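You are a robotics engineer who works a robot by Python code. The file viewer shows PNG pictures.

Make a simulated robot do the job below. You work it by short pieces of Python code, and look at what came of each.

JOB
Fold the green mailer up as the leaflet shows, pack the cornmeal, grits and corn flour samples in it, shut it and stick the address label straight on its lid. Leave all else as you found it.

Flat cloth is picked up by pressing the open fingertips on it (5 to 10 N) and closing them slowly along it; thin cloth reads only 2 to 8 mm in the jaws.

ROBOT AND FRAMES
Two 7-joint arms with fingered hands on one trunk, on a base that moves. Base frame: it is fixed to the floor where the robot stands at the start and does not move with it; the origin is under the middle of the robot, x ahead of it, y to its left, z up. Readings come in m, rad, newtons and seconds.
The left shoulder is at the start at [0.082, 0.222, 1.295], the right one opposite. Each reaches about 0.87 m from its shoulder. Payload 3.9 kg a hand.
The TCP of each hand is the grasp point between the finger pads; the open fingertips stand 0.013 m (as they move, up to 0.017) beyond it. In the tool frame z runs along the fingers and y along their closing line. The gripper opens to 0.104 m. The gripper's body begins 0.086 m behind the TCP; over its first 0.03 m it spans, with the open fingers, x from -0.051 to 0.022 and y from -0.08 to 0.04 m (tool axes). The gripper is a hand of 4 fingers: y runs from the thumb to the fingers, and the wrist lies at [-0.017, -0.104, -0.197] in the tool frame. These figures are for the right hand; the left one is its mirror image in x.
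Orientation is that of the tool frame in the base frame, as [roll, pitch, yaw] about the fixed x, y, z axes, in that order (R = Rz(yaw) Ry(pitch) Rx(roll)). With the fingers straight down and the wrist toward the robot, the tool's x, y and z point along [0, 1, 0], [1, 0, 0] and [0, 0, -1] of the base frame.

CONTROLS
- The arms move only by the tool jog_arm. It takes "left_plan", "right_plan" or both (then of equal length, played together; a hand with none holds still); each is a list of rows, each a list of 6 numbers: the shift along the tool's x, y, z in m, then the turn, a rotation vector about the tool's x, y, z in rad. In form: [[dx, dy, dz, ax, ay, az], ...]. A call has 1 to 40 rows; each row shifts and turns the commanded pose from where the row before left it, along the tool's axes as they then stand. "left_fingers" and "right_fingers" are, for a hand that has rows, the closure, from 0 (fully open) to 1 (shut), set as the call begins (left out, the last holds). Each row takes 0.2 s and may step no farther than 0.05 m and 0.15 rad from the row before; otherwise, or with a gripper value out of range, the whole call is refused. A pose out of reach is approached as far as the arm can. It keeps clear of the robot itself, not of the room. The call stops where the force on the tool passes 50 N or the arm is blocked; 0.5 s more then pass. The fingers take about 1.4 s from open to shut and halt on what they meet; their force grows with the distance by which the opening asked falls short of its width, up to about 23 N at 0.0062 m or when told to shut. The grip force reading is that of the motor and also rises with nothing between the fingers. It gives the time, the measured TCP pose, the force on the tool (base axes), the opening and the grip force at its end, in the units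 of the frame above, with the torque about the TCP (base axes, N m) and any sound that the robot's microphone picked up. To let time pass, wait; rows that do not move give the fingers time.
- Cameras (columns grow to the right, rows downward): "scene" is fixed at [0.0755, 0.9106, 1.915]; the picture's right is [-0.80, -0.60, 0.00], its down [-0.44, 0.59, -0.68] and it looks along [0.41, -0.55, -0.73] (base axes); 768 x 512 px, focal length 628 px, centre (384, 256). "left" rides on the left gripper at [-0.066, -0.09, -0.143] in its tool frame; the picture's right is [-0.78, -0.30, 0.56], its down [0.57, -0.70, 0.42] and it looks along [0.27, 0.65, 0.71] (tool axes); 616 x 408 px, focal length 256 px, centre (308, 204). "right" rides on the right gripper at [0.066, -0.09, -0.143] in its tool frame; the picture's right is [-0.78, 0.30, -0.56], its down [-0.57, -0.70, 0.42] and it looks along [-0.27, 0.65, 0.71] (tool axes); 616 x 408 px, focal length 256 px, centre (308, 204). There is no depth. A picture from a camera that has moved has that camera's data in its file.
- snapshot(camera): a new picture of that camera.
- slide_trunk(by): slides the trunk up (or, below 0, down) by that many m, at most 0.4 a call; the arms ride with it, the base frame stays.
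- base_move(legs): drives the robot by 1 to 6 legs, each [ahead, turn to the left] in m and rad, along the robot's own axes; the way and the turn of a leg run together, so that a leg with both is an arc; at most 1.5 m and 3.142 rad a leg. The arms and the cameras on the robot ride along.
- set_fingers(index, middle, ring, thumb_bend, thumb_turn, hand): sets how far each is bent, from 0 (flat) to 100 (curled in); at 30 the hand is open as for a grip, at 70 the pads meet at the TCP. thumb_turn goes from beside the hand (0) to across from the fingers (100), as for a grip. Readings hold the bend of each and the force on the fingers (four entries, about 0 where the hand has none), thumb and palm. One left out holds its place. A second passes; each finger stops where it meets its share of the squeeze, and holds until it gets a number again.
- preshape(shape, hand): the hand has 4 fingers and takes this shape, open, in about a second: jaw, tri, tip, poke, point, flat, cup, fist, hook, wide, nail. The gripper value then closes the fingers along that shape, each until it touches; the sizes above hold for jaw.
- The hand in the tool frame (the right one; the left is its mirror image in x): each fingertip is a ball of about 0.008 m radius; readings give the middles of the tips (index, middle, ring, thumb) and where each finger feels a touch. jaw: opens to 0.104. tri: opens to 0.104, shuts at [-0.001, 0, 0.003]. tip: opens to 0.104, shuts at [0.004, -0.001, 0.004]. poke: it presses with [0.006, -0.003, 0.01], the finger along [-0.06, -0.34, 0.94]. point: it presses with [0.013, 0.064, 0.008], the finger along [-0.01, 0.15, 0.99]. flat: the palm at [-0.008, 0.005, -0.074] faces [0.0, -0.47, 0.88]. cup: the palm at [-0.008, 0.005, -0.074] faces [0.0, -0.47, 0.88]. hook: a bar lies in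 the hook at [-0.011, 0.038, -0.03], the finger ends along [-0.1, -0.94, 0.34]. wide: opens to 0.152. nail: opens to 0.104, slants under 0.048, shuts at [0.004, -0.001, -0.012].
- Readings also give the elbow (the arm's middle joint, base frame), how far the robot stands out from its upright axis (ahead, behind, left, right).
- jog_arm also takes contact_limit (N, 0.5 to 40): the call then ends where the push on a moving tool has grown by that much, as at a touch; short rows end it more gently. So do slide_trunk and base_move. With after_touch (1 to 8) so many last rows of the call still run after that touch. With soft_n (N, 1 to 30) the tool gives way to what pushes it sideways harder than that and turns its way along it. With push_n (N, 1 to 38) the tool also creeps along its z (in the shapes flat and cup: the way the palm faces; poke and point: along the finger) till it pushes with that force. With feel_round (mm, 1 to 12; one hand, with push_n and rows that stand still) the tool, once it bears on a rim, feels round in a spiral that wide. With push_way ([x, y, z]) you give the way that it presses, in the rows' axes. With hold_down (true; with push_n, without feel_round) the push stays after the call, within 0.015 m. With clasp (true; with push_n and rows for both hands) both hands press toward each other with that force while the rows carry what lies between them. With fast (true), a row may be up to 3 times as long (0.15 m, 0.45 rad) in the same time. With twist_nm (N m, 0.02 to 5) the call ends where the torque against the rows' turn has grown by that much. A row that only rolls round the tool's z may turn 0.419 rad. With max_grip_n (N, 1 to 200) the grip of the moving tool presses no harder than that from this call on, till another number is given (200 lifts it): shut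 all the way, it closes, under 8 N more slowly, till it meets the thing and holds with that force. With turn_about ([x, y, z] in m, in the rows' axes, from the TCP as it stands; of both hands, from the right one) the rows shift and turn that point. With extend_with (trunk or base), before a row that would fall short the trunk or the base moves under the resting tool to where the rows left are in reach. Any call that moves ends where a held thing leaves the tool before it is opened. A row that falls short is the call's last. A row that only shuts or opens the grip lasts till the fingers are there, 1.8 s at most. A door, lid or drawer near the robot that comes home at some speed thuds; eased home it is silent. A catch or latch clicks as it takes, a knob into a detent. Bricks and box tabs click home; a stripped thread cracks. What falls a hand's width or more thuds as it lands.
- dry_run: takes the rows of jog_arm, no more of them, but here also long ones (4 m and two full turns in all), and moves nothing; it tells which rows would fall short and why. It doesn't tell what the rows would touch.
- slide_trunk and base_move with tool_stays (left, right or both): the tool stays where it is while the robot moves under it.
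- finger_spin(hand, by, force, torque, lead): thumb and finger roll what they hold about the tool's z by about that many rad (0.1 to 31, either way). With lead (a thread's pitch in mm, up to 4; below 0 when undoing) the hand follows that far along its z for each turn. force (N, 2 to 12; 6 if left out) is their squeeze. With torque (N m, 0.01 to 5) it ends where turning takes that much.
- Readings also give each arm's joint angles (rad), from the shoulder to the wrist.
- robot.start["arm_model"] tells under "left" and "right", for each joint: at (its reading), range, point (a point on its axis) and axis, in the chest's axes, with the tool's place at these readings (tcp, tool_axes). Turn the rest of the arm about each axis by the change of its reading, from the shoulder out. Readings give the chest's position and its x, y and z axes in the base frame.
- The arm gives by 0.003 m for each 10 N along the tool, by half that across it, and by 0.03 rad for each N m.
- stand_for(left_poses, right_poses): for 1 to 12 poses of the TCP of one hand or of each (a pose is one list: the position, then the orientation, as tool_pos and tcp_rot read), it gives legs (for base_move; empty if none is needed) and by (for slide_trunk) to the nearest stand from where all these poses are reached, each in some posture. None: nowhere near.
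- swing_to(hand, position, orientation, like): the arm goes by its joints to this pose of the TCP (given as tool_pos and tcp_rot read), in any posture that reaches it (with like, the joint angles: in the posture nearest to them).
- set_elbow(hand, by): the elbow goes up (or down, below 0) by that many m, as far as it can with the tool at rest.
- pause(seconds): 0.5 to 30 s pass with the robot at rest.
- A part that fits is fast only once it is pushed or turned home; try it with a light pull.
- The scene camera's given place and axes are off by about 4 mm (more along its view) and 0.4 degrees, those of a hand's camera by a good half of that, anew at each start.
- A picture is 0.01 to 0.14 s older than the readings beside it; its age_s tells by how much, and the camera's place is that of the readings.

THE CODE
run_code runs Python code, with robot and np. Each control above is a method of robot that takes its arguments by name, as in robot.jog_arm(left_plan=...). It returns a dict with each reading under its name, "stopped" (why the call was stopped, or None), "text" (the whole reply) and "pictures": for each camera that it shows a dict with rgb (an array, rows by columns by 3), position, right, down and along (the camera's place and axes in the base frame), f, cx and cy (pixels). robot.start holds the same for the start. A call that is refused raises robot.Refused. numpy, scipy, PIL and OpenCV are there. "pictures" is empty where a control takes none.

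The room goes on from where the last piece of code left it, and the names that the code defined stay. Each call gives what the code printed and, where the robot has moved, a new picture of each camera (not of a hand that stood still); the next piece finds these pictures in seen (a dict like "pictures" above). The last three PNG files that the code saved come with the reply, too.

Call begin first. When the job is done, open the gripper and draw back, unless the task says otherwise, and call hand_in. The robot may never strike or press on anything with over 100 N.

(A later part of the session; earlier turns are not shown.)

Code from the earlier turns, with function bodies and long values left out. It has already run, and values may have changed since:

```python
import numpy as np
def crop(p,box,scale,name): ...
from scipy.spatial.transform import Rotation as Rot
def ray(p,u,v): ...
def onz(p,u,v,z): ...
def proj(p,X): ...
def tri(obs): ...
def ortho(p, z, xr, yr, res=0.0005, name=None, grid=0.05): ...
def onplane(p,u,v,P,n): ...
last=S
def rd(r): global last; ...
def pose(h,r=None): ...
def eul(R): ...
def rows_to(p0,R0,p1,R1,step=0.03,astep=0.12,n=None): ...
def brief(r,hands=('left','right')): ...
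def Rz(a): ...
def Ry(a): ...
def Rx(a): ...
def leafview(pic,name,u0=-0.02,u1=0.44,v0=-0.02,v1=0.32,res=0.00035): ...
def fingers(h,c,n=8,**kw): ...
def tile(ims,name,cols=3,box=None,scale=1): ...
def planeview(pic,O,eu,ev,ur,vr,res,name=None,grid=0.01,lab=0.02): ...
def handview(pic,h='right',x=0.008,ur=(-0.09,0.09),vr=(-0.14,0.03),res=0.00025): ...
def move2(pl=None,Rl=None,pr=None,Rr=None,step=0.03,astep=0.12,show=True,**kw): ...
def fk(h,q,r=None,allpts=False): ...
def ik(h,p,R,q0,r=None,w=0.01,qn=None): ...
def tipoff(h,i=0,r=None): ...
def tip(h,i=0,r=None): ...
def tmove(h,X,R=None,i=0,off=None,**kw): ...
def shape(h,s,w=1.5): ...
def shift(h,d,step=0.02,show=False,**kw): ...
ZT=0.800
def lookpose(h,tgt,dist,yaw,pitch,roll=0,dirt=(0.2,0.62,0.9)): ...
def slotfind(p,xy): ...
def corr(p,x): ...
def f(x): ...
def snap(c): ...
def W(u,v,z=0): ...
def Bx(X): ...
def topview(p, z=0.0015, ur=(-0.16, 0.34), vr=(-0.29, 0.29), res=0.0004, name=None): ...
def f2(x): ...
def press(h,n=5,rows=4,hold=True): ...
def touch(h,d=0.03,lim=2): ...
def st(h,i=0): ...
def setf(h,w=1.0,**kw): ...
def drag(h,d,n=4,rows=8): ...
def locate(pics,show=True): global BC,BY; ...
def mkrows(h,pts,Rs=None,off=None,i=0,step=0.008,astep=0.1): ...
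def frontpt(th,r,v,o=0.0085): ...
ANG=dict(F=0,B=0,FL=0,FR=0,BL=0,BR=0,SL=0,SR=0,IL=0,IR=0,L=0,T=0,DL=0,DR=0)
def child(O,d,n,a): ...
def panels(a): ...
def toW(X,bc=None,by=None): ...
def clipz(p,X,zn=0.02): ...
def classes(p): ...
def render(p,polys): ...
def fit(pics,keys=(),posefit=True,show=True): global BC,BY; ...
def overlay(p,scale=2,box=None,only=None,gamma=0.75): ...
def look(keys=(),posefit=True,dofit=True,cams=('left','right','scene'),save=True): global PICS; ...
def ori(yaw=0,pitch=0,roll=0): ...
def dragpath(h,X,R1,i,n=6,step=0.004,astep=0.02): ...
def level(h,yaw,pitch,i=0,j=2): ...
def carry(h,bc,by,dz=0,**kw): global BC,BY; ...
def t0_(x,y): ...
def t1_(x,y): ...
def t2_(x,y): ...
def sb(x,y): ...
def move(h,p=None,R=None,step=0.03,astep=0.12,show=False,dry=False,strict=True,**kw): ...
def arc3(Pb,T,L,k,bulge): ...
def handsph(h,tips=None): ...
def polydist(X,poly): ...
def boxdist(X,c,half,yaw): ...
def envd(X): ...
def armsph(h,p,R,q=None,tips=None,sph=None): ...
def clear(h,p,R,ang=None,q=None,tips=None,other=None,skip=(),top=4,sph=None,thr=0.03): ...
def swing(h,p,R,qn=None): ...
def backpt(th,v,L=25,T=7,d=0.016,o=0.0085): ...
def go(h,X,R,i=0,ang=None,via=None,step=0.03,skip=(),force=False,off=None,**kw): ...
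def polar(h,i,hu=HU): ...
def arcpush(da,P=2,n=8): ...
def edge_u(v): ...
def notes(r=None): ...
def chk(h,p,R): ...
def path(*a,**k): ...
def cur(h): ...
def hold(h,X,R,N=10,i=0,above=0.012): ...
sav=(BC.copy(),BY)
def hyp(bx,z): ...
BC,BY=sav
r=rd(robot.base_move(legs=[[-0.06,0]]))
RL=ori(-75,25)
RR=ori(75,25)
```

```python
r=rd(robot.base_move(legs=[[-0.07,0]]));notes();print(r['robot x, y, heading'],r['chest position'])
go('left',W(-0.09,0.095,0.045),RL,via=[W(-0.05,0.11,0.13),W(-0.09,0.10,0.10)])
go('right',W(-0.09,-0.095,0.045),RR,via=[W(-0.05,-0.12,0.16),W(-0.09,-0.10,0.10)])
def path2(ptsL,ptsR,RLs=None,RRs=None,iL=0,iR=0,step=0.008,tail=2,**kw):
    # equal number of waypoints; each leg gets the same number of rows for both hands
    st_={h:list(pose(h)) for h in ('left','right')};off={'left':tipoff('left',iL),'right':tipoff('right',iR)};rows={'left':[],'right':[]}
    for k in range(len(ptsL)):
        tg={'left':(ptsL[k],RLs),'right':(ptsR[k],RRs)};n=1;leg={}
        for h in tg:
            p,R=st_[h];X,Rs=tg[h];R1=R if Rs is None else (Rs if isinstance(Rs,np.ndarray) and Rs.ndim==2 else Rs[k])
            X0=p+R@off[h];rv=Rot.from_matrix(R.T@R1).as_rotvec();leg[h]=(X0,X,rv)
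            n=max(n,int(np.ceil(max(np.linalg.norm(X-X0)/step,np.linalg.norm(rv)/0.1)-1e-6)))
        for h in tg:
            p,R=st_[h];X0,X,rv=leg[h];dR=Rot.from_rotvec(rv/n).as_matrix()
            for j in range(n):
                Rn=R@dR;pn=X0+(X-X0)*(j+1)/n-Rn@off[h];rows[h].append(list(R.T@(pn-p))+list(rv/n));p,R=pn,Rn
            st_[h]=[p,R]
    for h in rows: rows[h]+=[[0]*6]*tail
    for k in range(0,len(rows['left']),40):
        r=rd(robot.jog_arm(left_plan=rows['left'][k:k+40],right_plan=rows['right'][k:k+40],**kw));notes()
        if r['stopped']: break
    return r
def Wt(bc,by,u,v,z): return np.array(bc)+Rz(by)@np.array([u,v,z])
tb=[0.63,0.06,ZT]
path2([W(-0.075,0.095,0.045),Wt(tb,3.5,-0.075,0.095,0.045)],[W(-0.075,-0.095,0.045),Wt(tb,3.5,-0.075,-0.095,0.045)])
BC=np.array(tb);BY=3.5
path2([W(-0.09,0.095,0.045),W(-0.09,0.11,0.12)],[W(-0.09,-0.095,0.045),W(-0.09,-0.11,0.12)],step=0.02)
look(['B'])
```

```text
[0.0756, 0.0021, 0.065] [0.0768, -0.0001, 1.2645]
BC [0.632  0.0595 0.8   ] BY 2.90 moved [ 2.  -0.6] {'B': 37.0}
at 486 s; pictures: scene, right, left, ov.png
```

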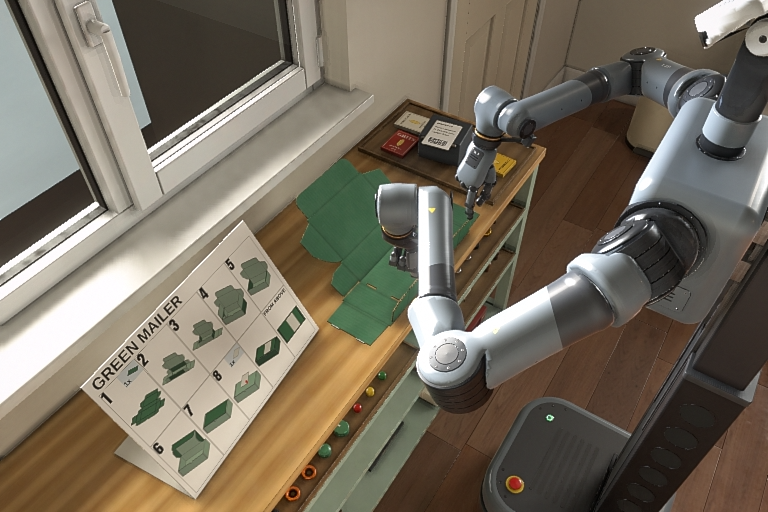

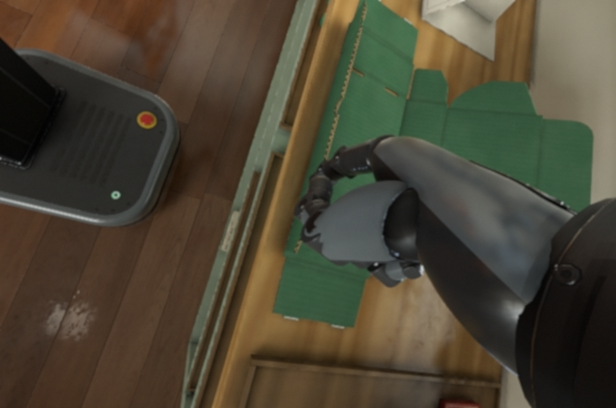

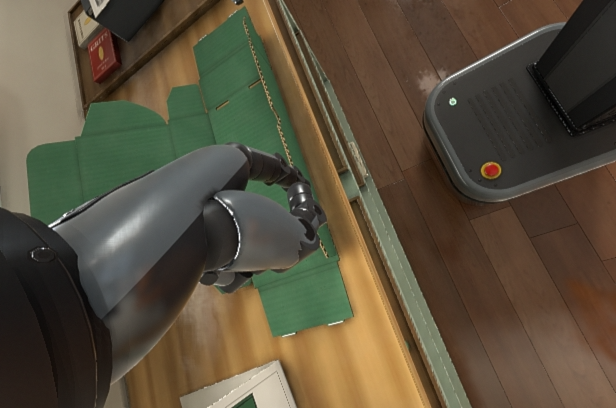

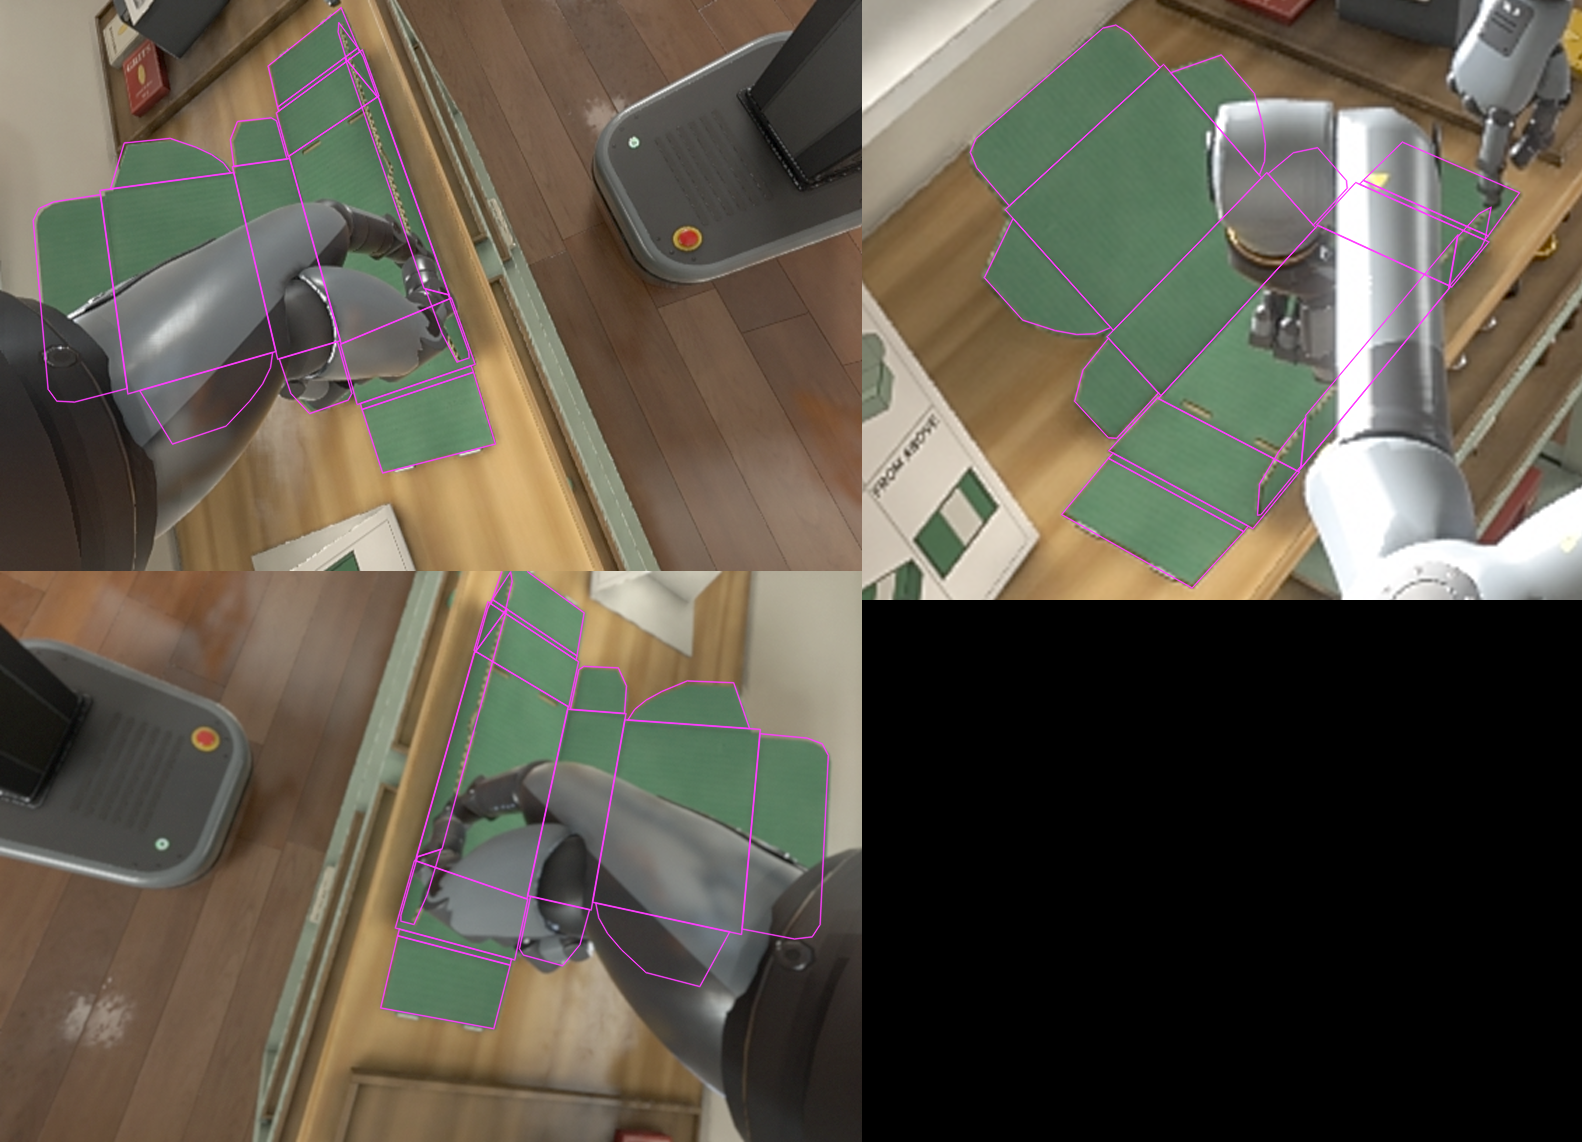

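```python
r=rd(robot.base_move(legs=[[0.075,0]]));notes();print(r['robot x, y, heading'],r['chest position'])
RL=ori(-80,0)
go('left',W(0.005,0.148,0.04),RL,via=[W(0.0,0.148,0.12)])
hold('left',W(0.005,0.148,0),RL,11)
go('right',W(0.05,-0.17,0.22),ori(30,0))
shape('right','hook',2.0)
look(['B'],save=False)
q=np.array(last['right_joint angles']);R=ori(5,0)
for X in (backpt(42,0.06,0,0,-0.03),backpt(36,0.06,0,0,-0.02),backpt(35,0.06,0,0,0.0),backpt(35,0.06,0,0,0.012)):
    p=X-R@tipoff('right',0);q,e1,e2=ik('right',p,R,q);print(np.round(X,3),np.round(q,2),round(e1,3),clear('right',p,R,None,q,other=cur('left'),thr=0.06))
```

```text
[0.1535, 0.0057, 0.066] [0.1524, 0.0052, 1.2641]
l tip [0.0066 0.1486 0.0093] F [-1.77, 1.88, 9.72] ff [10.3, 0.0, 0.1, 0.0, 0.0, 0.0] None
BC [0.632 0.058 0.8  ] BY 2.90 moved [-0.1 -1.5] {'B': 36.0}
[0.901 0.132 0.977] [ 1.19  0.19 -1.12  0.96  0.61 -1.09  1.03] 0.0 sill-mid1:9 T-midT:21
[0.91  0.132 0.948] [ 1.2   0.12 -1.15  0.81  0.62 -1.    1.01] 0.0 sill-mid1:0 T-idxT:14 wall-mid1:54
[0.897 0.131 0.933] [ 1.15  0.15 -1.17  0.89  0.57 -1.01  1.06] 0.0 T-idxT:7 sill-mid1:16 L-idxT:48
[0.887 0.131 0.926] [ 1.12  0.17 -1.17  0.95  0.54 -1.03  1.09] 0.0 T-th3:5 sill-mid1:27 L-idxT:36
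at 502 s; pictures: scene, right, left
```

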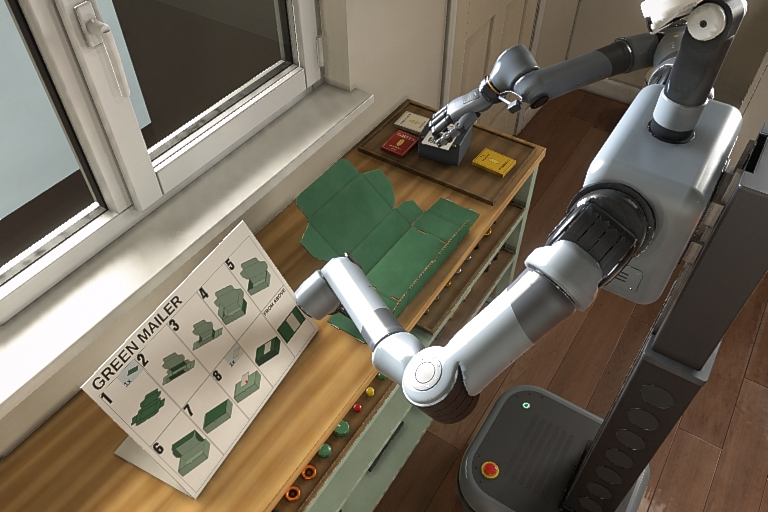

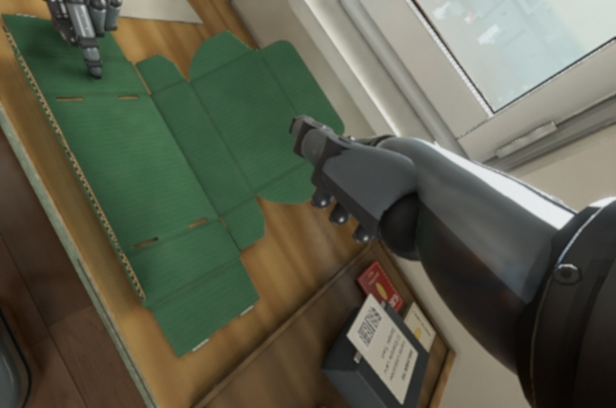

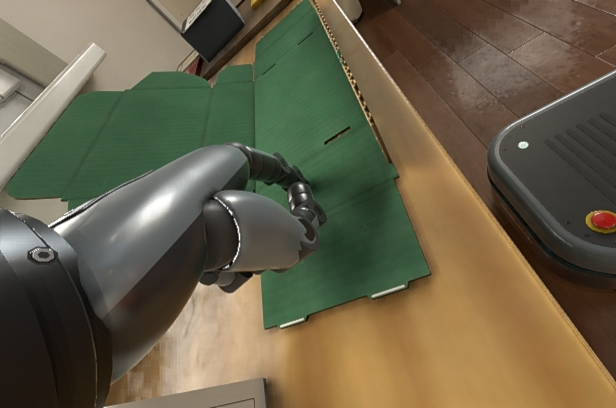

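```python
RR=ori(5,0)
go('right',backpt(35.5,-0.17,0,0,0.007),RR,via=[backpt(42,-0.17,0,0,0.005)+[0,0,0.04]])
go('right',backpt(35.5,0.06,0,0,0.007),RR,step=0.015,force=True);st('right')
pts=[backpt(36,0.06,0,0,0.014),backpt(48,0.06,8,0,0.015),backpt(60,0.06,16,0,0.016),backpt(72,0.06,20,0,0.016)]
path('right',pts,[ori(5,0),ori(5,0),ori(10,0),ori(15,0)],i=0,step=0.012,tail=2);st('right');st('left')
path('right',[backpt(82,0.06,20,0,0.016),backpt(92,0.06,20,0,0.016)],[ori(20,0),ori(25,0)],i=0,step=0.012,tail=2);st('right');st('left')
ANG.update(B=92,L=20,T=0);look(['B','L'])
```

```text
r tip [0.2628 0.0607 0.13  ] F [0.1, 0.7, 0.3] ff [0.0, 0.1, 0.1, 0.0, 0.0, 0.1] None
r tip [0.0859 0.0572 0.2259] F [0.4, 0.13, -0.45] ff [0.9, 0.0, 0.0, 0.0, 0.0, 0.1] None
l tip [0.0073 0.148  0.0088] F [-0.62, 0.71, 10.4] ff [10.7, 0.1, 0.1, 0.0, 0.0, 0.0] None
r tip [0.0089 0.0612 0.2172] F [0.53, -0.05, 0.55] ff [0.8, 0.1, 0.0, 0.0, 0.1, 0.0] None
l tip [0.0078 0.1494 0.0087] F [-0.57, 1.01, 10.84] ff [11.4, 0.0, 0.0, 0.1, 0.1, 0.0] None
BC [0.6295 0.057  0.8   ] BY 2.10 moved [-2.5 -0.9] {'B': 92.0, 'L': 20.0}
at 515 s; pictures: scene, right, ov.png
```

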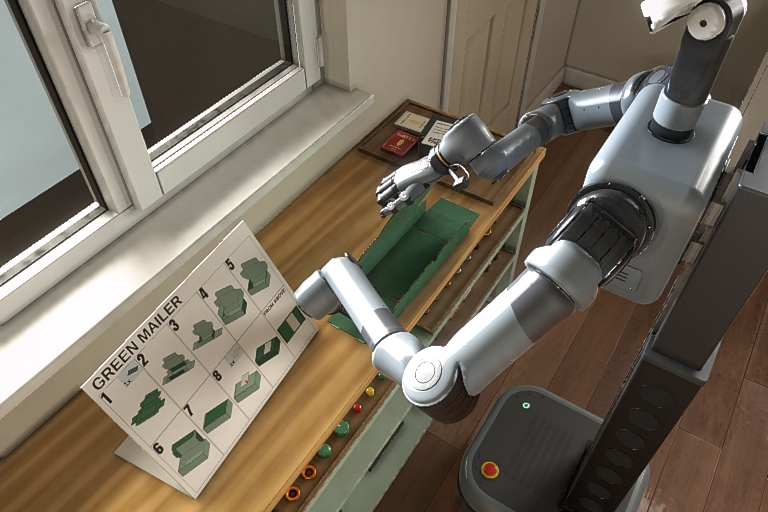

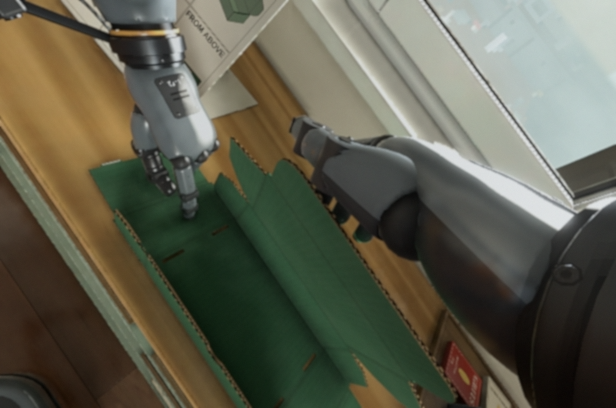

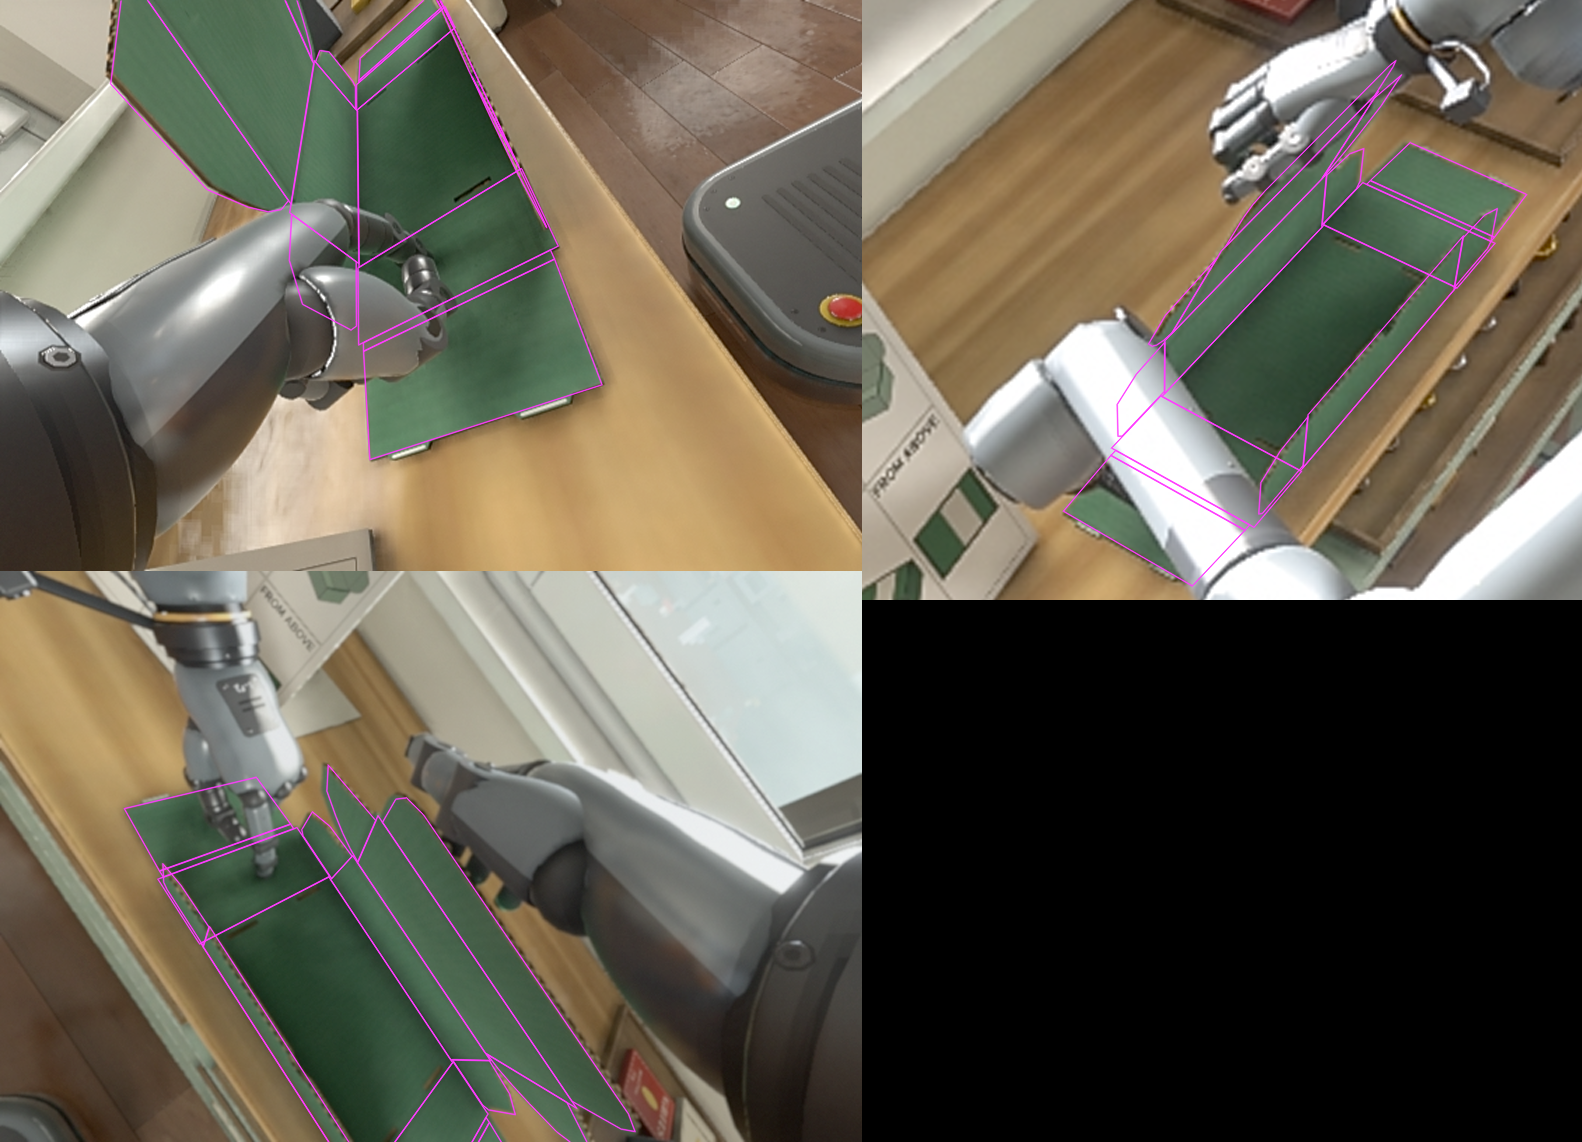

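```python
def overb(th):
    L=[(a,yaw) for a,yaw in ((80,20),(92,25),(102,30),(111,35)) if a<th-3]+[(th,40)]
    a0=ANG['B']+ANG['L']*0.74-15
    L=[x for x in L if x[0]>a0+3]
    path('right',[backpt(a,0.06,20,0,0.02) for a,y in L],[ori(y,0) for a,y in L],i=0,step=0.012,tail=3);st('right');st('left')
overb(119)
ANG.update(B=119,L=20,T=0);look(['B','L']);import shutil;shutil.copy('ov.png','a.png')
path('right',[backpt(a,0.06,L,0,0.018) for a,L in ((110,15),(100,8),(90,3),(82,0))],[ori(35,0),ori(25,0),ori(20,0),ori(15,0)],i=0,step=0.015,tail=5);st('right')
ANG.update(B=88,L=2,T=0);look(['B','L'])
```

```text
r tip [-0.0819  0.0588  0.1687] F [0.69, 0.21, 0.77] ff [0.7, 0.1, 0.1, 0.0, 0.0, 0.0] None
l tip [0.0083 0.1501 0.0084] F [-0.62, 0.71, 10.91] ff [11.5, 0.0, 0.0, 0.0, 0.1, 0.0] None
BC [0.6325 0.058  0.8   ] BY 2.90 moved [3.  0.9] {'B': 121.0, 'L': 19.0}
r tip [0.1035 0.062  0.2241] F [-0.03, -0.16, -0.03] ff [0.0, 0.0, 0.0, 0.0, 0.0, 0.1] None
BC [0.63   0.0585 0.8   ] BY 2.30 moved [-2.5  0.6] {'B': 88.0, 'L': 2.0}
at 523 s; pictures: scene, right, a.png, ov.png
```

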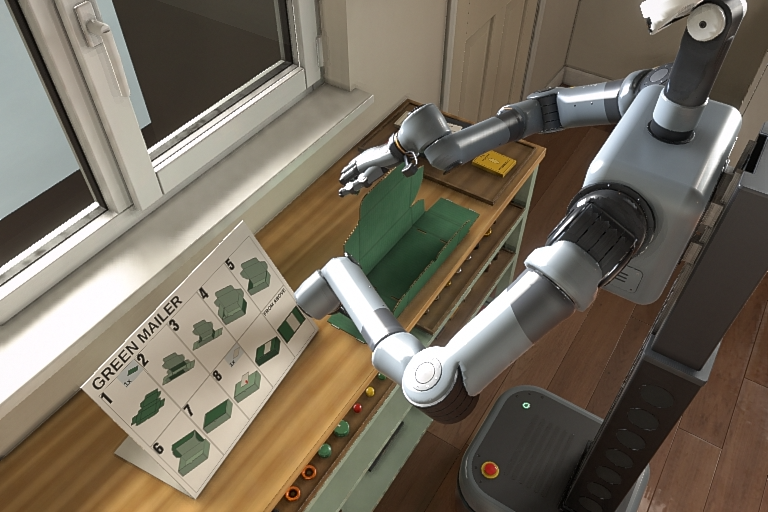

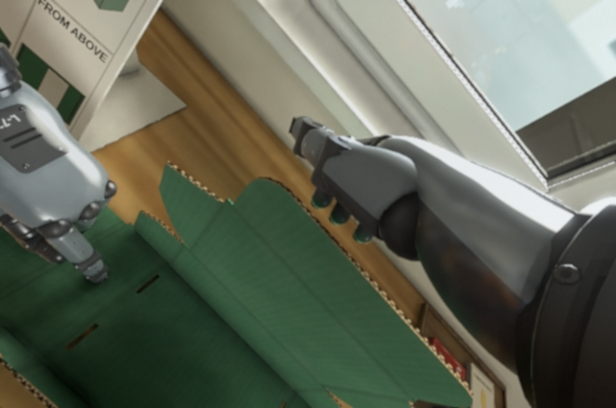

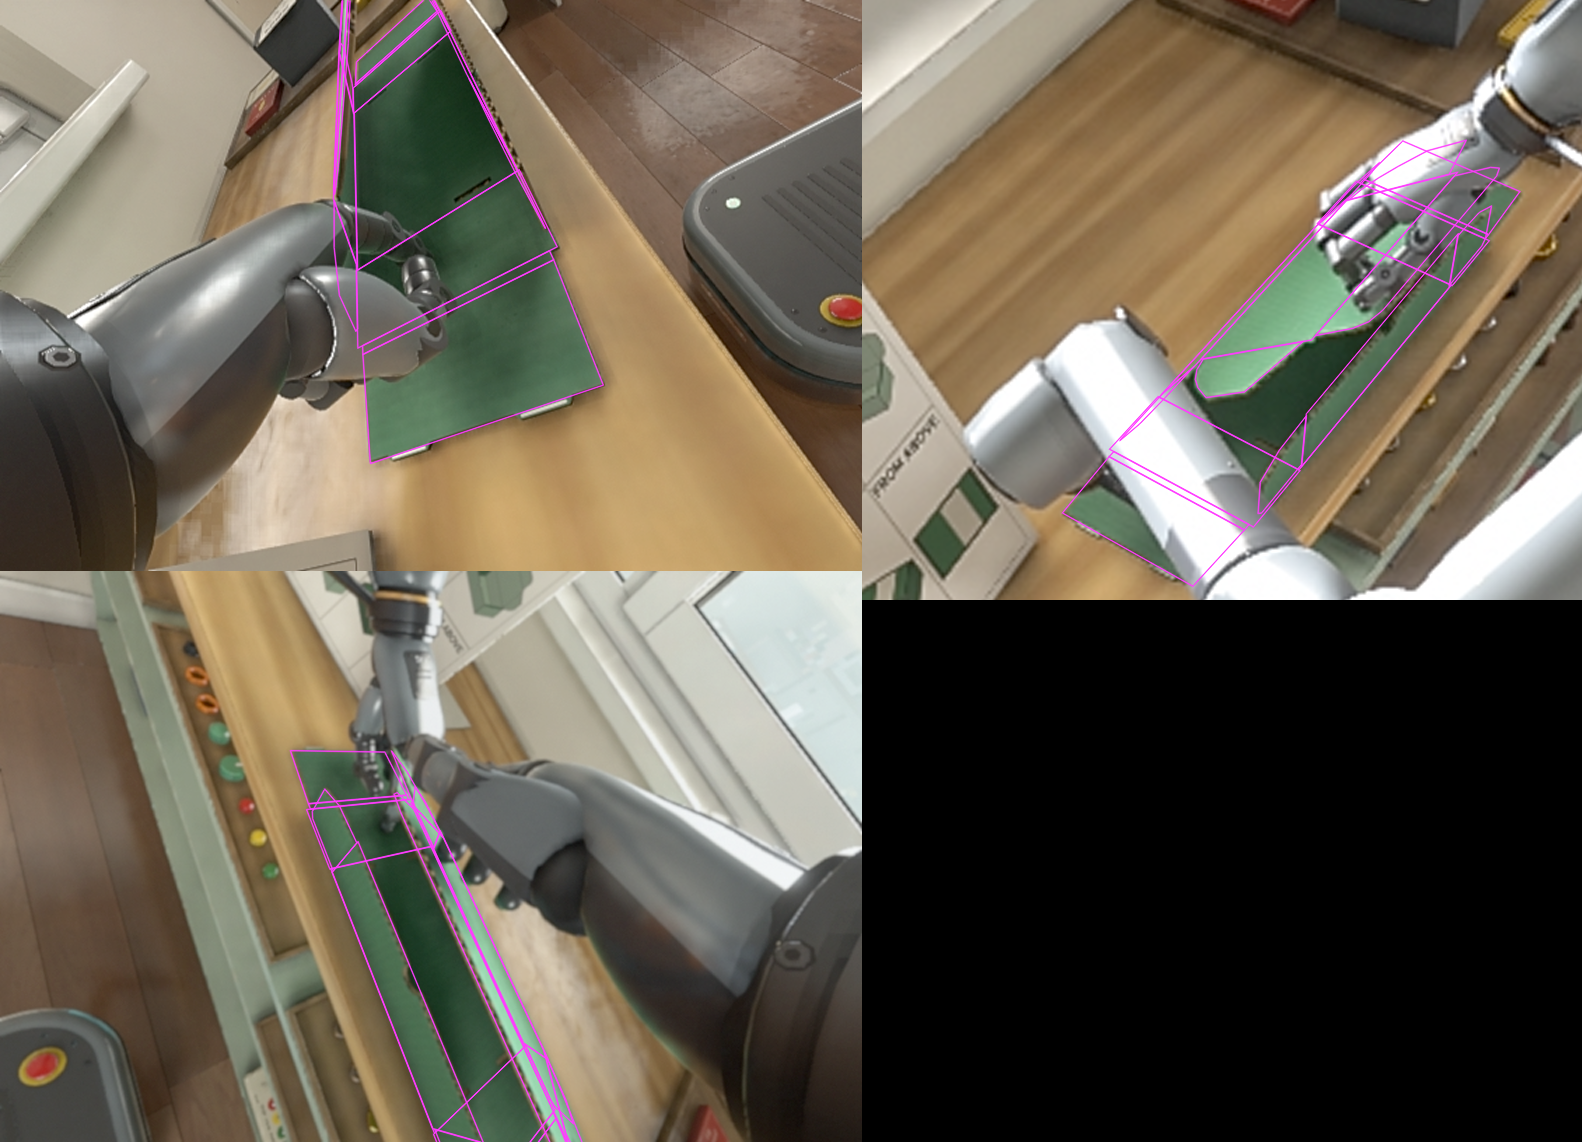

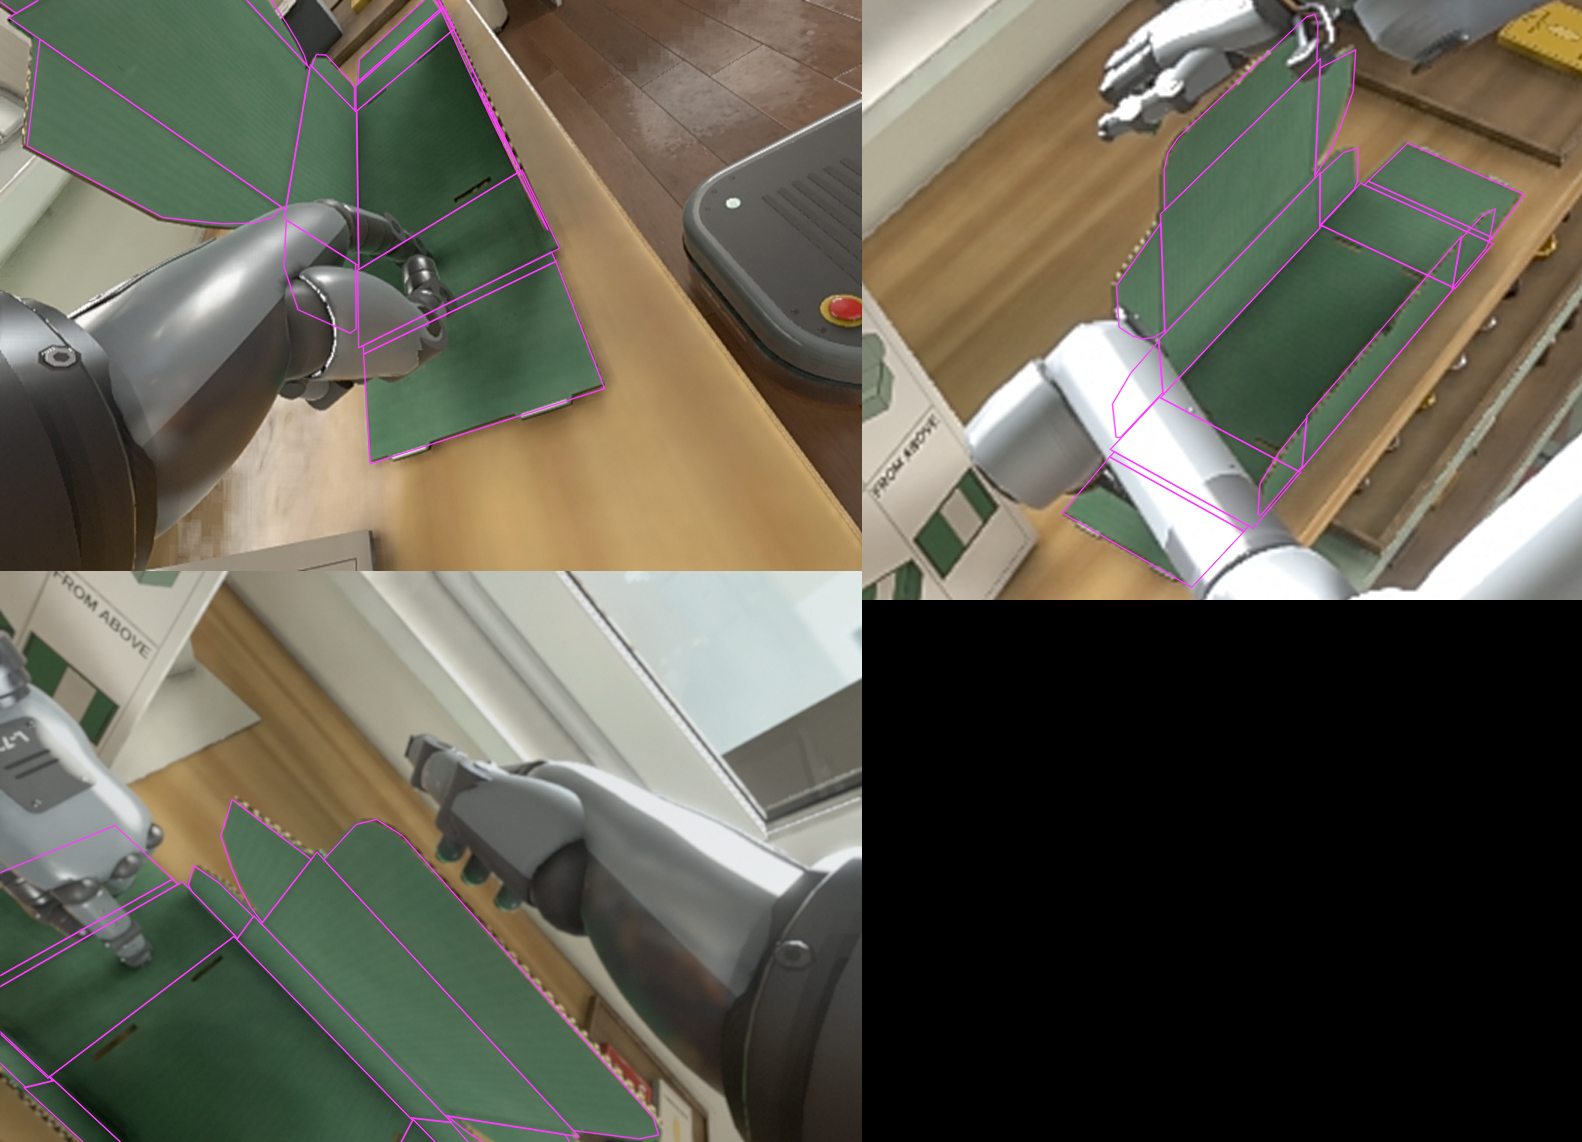

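```python
go('right',W(0.12,-0.22,0.27),ori(20,0),via=[tip('right')+[0.01,0,0.035]],force=True)
shape('right','point',1.5)
shift('left',[0,0,0.03])
go('left',W(-0.02,0.19,0.11),ori(-70,10))
import itertools
def clearmany(h,X,Rs,ang,i=0,skip=(),other=None,sph=None,ignore=()):
    C_,r_,l_=sph or handsph(h);off=tipoff(h,i)
    keep=np.array([not any(l.startswith(s) for s in skip) for l in l_]);C_=C_[keep];r_=r_[keep]
    Y=(np.array(X)+np.einsum('nij,kj->nki',Rs,C_-off)).reshape(-1,3)
    D=np.min(list(envd(Y).values()),0)
    P,_=panels({**ANG,**ang});near=np.linalg.norm(Y-W(0,0,0.1),axis=1)<0.36;Yn=Y[near];Dn=D[near]
    for k,v in P.items():
        if k not in ignore: Dn=np.minimum(Dn,polydist(Yn,toW(v))-0.001)
    D[near]=Dn
    if other is not None:
        from scipy.spatial.distance import cdist
        D=np.minimum(D,(cdist(Y,other[0])-other[1]).min(1))
    return (D.reshape(len(Rs),-1)-r_).min(1)
def planori(h,pts,angs,yaws,pitches,rolls,i=0,skip=('idxT','idx3'),cap=0.010,other=None,pref=None,sph=None,w=0.004):
    G=np.array(list(itertools.product(yaws,pitches,rolls)),float);Rs=np.array([ori(*g) for g in G])
    Dm=np.linalg.norm(G[:,None]-G[None],axis=2)*w
    cs=[clearmany(h,X,Rs,a,i,skip,other,sph) for X,a in zip(pts,angs)]
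    base=0 if pref is None else np.linalg.norm(G-np.array(pref),axis=1)*0.002
    acc=None;bp=[]
    for c in cs:
        k=np.maximum(0,cap-c)*100+base
        if acc is None: acc=k
        else: T=acc[:,None]+Dm+Dm**2*10;bp.append(T.argmin(0));acc=T.min(0)+k
    j=int(acc.argmin());idx=[j]
    for b in bp[::-1]: j=int(b[j]);idx.append(j)
    idx=idx[::-1];q=np.array(last[h+'_joint angles']);out=[]
    for X,a,j,c in zip(pts,angs,idx,cs):
        R=Rs[j];p=X-R@tipoff(h,i);q,e1,e2=ik(h,p,R,q)
        print(np.round(Bx(X),3),G[j],'q',np.round(q,1),round(e1,3),round(e2,2),clear(h,p,R,a,q,other=other,skip=skip,top=2,sph=sph));out.append(R)
    return out
def earpt(k,a,r=0.046,z=0.034,o=0.0088):
    _,FR=panels({**ANG,k:a});O,d,n,e=FR[k];X=O+d*r+e*z-n*o;return W(*X)
RL=ori(-55,20)
go('left',W(-0.02,-0.035,0.035),RL,via=[W(-0.02,-0.035,0.11)])
hold('left',W(-0.02,-0.035,0),RL,11)
look(save=False)
As=[-20,0,25,50,75,100,122]
ptsE=[earpt('BR',a) for a in As]
RsE=planori('right',ptsE,[{'BR':max(a,0)} for a in As],range(30,131,15),range(-40,21,15),(-20,0,20),other=cur('left'),pref=(70,-10,0))
```

```text
l tip [-0.0187 -0.036   0.0099] F [-1.35, 1.57, 9.77] ff [10.6, 0.1, 0.0, 0.1, 0.0, 0.0] None
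BC [0.63 0.06 0.8 ] BY 2.90 moved [0.1 1.5] {}
[ 0.09  -0.153  0.034] [ 75. -10.  20.] q [ 0.6  0.5 -0.3  1.   1.5 -1.5 -1.2] 0.0 0.0 label-cuff:16 BR-thT:17
[ 0.074 -0.159  0.035] [ 75. -10.  20.] q [ 0.5  0.5 -0.3  1.1  1.6 -1.5 -1.1] 0.0 0.0 BR-idx2:4 label-cuff:15
[ 0.054 -0.158  0.035] [ 75. -10.  20.] q [ 0.5  0.6 -0.3  1.2  1.6 -1.5 -1.1] 0.0 0.0 BR-idx2:5 label-cuff:18
[ 0.036 -0.149  0.036] [ 60. -25.  20.] q [ 0.1  0.5 -0.1  1.4  1.7 -1.3 -1.1] 0.0 0.0 BR-idx2:7 IR-rng1:20
[ 0.024 -0.133  0.036] [ 60. -25.  20.] q [ 0.1  0.5 -0.2  1.5  1.6 -1.2 -1.1] 0.0 0.0 BR-idx2:8 IR-rng1:20
[ 0.019 -0.114  0.037] [ 45. -25.  20.] q [-0.1  0.4 -0.2  1.8  1.4 -1.  -0.9] 0.0 0.0 BR-idx2:8 IR-rng1:21
[ 0.022 -0.096  0.037] [ 45. -25.  20.] q [-0.1  0.4 -0.2  1.8  1.4 -0.9 -0.8] 0.0 0.0 BR-idx2:7 FR-th1:20
at 540 s; pictures: scene, right, left
```

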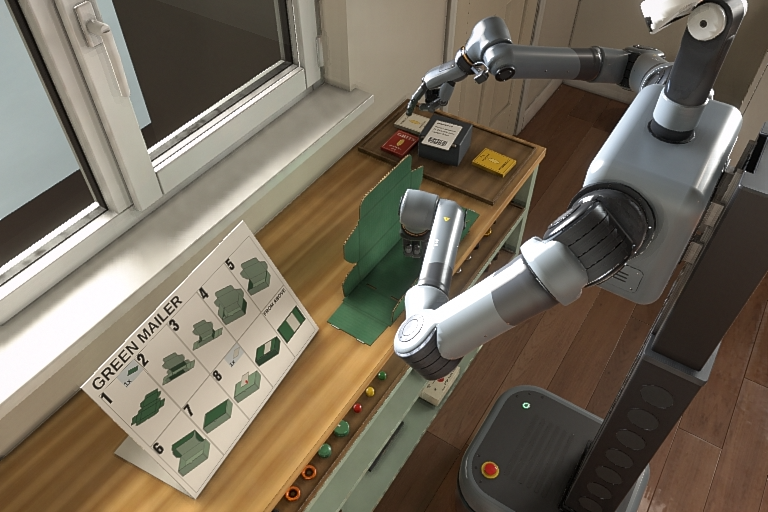

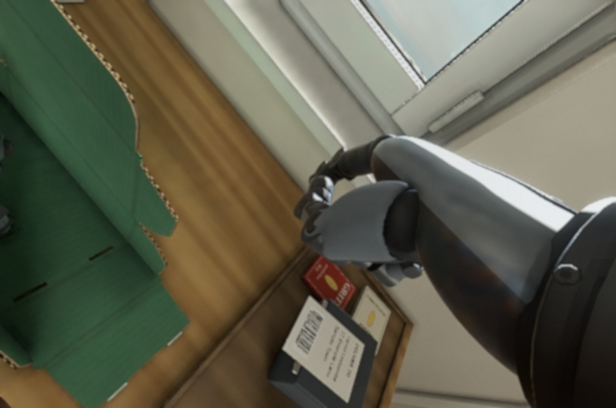

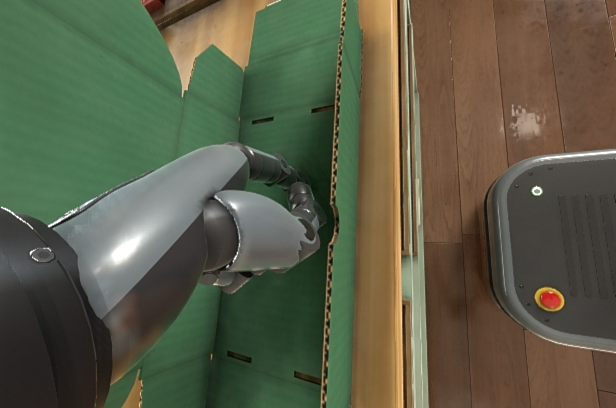

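```python
_envd=envd
def envd(X):
    D=_envd(X)
    for k in ('label','stand','leaf','sill'): D[k]=D[k]-0.015
    return D
def sphp(h):
    C_,r_,l_=handsph(h);return C_,r_-np.array([0.006 if l=='idx2' else 0 for l in l_]),l_
RsE=planori('right',ptsE,[{'BR':max(a,0)} for a in As],range(30,131,15),range(-40,21,15),(-20,0,20),other=cur('left'),pref=(70,0,0),sph=sphp('right'))
go('right',ptsE[0],RsE[0],via=[W(0.10,-0.21,0.16),W(0.10,-0.185,0.06)])
path('right',ptsE[1:4],RsE[1:4],step=0.006,astep=0.06,tail=2);st('right');st('left')
ANG['BR']=50;look(['BR'])
```

```text
[ 0.09  -0.153  0.034] [60.  5. 20.] q [ 0.5  0.7 -0.5  1.4  1.4 -1.3 -0.6] 0.0 0.0 BR-thT:12
[ 0.074 -0.159  0.035] [60.  5. 20.] q [ 0.4  0.7 -0.5  1.5  1.4 -1.3 -0.6] 0.0 0.0 BR-idx2:10 DR-idx1:29
[ 0.054 -0.158  0.035] [60.  5. 20.] q [ 0.4  0.8 -0.5  1.6  1.4 -1.3 -0.5] 0.0 0.0 BR-idx2:11 DR-idx1:24
[ 0.036 -0.149  0.036] [60.  5. 20.] q [ 0.3  0.8 -0.5  1.7  1.4 -1.2 -0.5] 0.0 0.0 BR-idx2:10 DR-idx1:22
[ 0.024 -0.133  0.036] [ 60. -10.  20.] q [ 0.2  0.7 -0.4  1.7  1.5 -1.1 -0.7] 0.0 0.0 BR-idx2:11
[ 0.019 -0.114  0.037] [ 60. -10.  20.] q [ 0.2  0.7 -0.4  1.7  1.5 -1.1 -0.7] 0.0 0.0 BR-idx2:10 DR-mid1:25
[ 0.022 -0.096  0.037] [ 60. -25.  20.] q [ 0.1  0.6 -0.3  1.6  1.7 -1.1 -1. ] 0.0 0.0 BR-idx2:12 SR-rng1:20
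r tip [ 0.0347 -0.1523  0.0332] F [0.79, -0.65, -0.02] ff [1.2, 0.0, 0.0, 0.0, 0.0, 0.0] None
l tip [-0.0192 -0.0372  0.0106] F [-2.31, 3.15, 11.52] ff [11.7, 0.1, 0.0, 0.0, 0.0, 0.0] None
BC [0.63 0.06 0.8 ] BY 2.90 moved [0. 0.] {'BR': 55.0}
at 548 s; pictures: scene, right, left, ov.png
```

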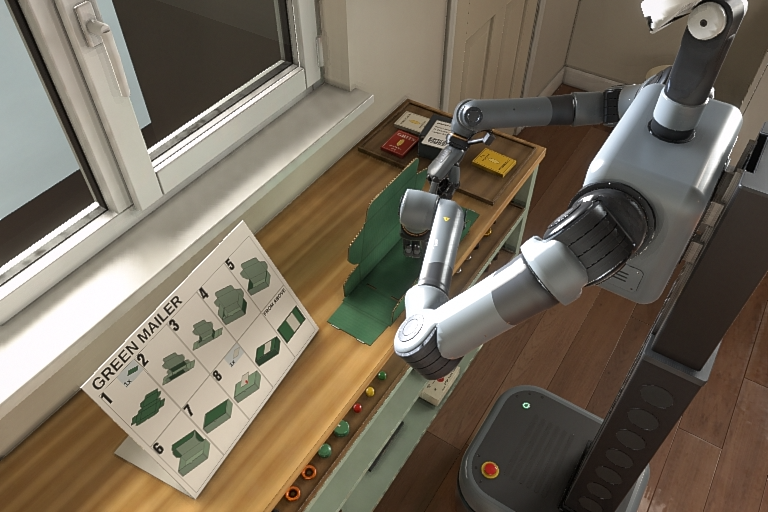

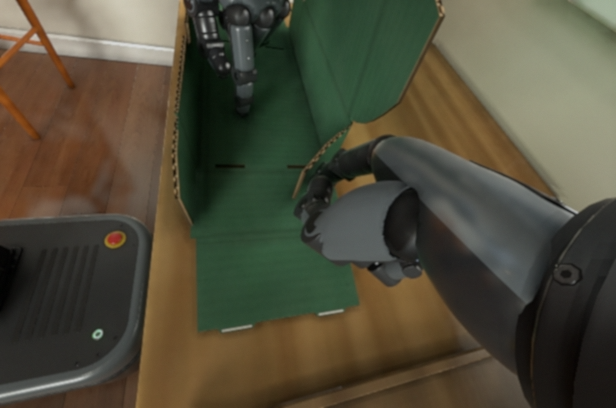

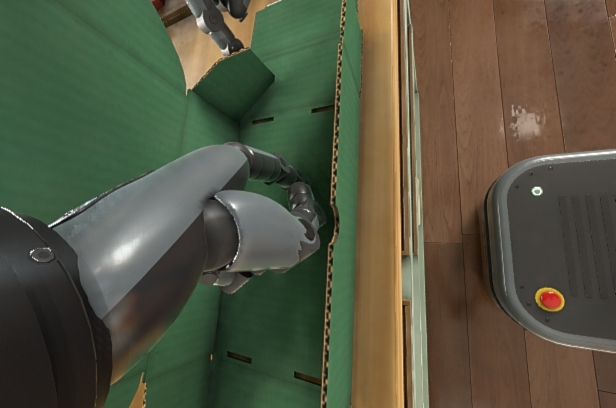

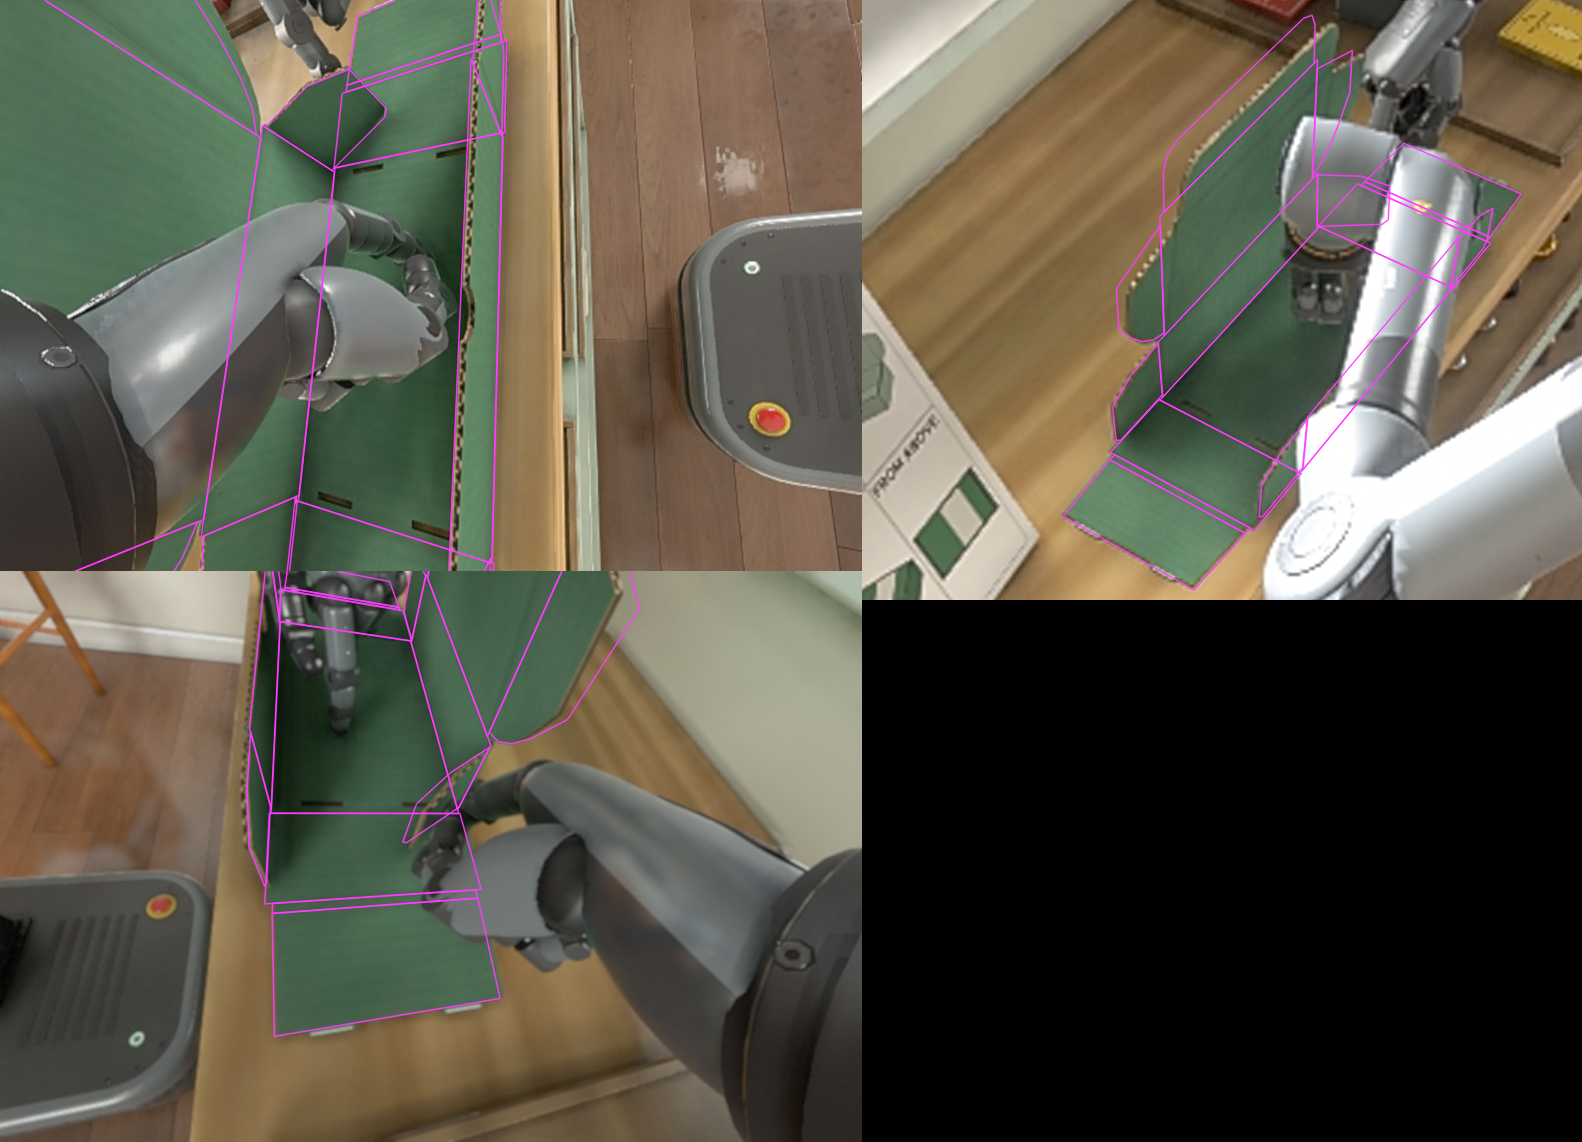

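```python
path('right',[earpt('BR',a) for a in (63,75,88,100,111,121)],[RsE[3],RsE[4],RsE[4],RsE[5],RsE[5],RsE[6]],step=0.006,astep=0.06,tail=3);st('right');st('left')
ANG['BR']=121;look(dofit=False);shutil.copy('ov.png','a.png')
path('right',[earpt('BR',100),earpt('BR',80),W(0.0,-0.165,0.05)],[RsE[5],RsE[4],ori(70,-5,10)],step=0.01,tail=3)
ANG['BR']=88;look(dofit=False)
```

```text
r tip [ 0.023  -0.0943  0.0386] F [-0.74, -0.92, -0.22] ff [0.7, 0.1, 0.0, 0.0, 0.0, 0.0] None
l tip [-0.0183 -0.0387  0.0097] F [-0.82, 2.14, 10.93] ff [9.4, 0.0, 0.0, 0.1, 0.1, 0.0] None
at 555 s; pictures: scene, right, a.png, ov.png
```

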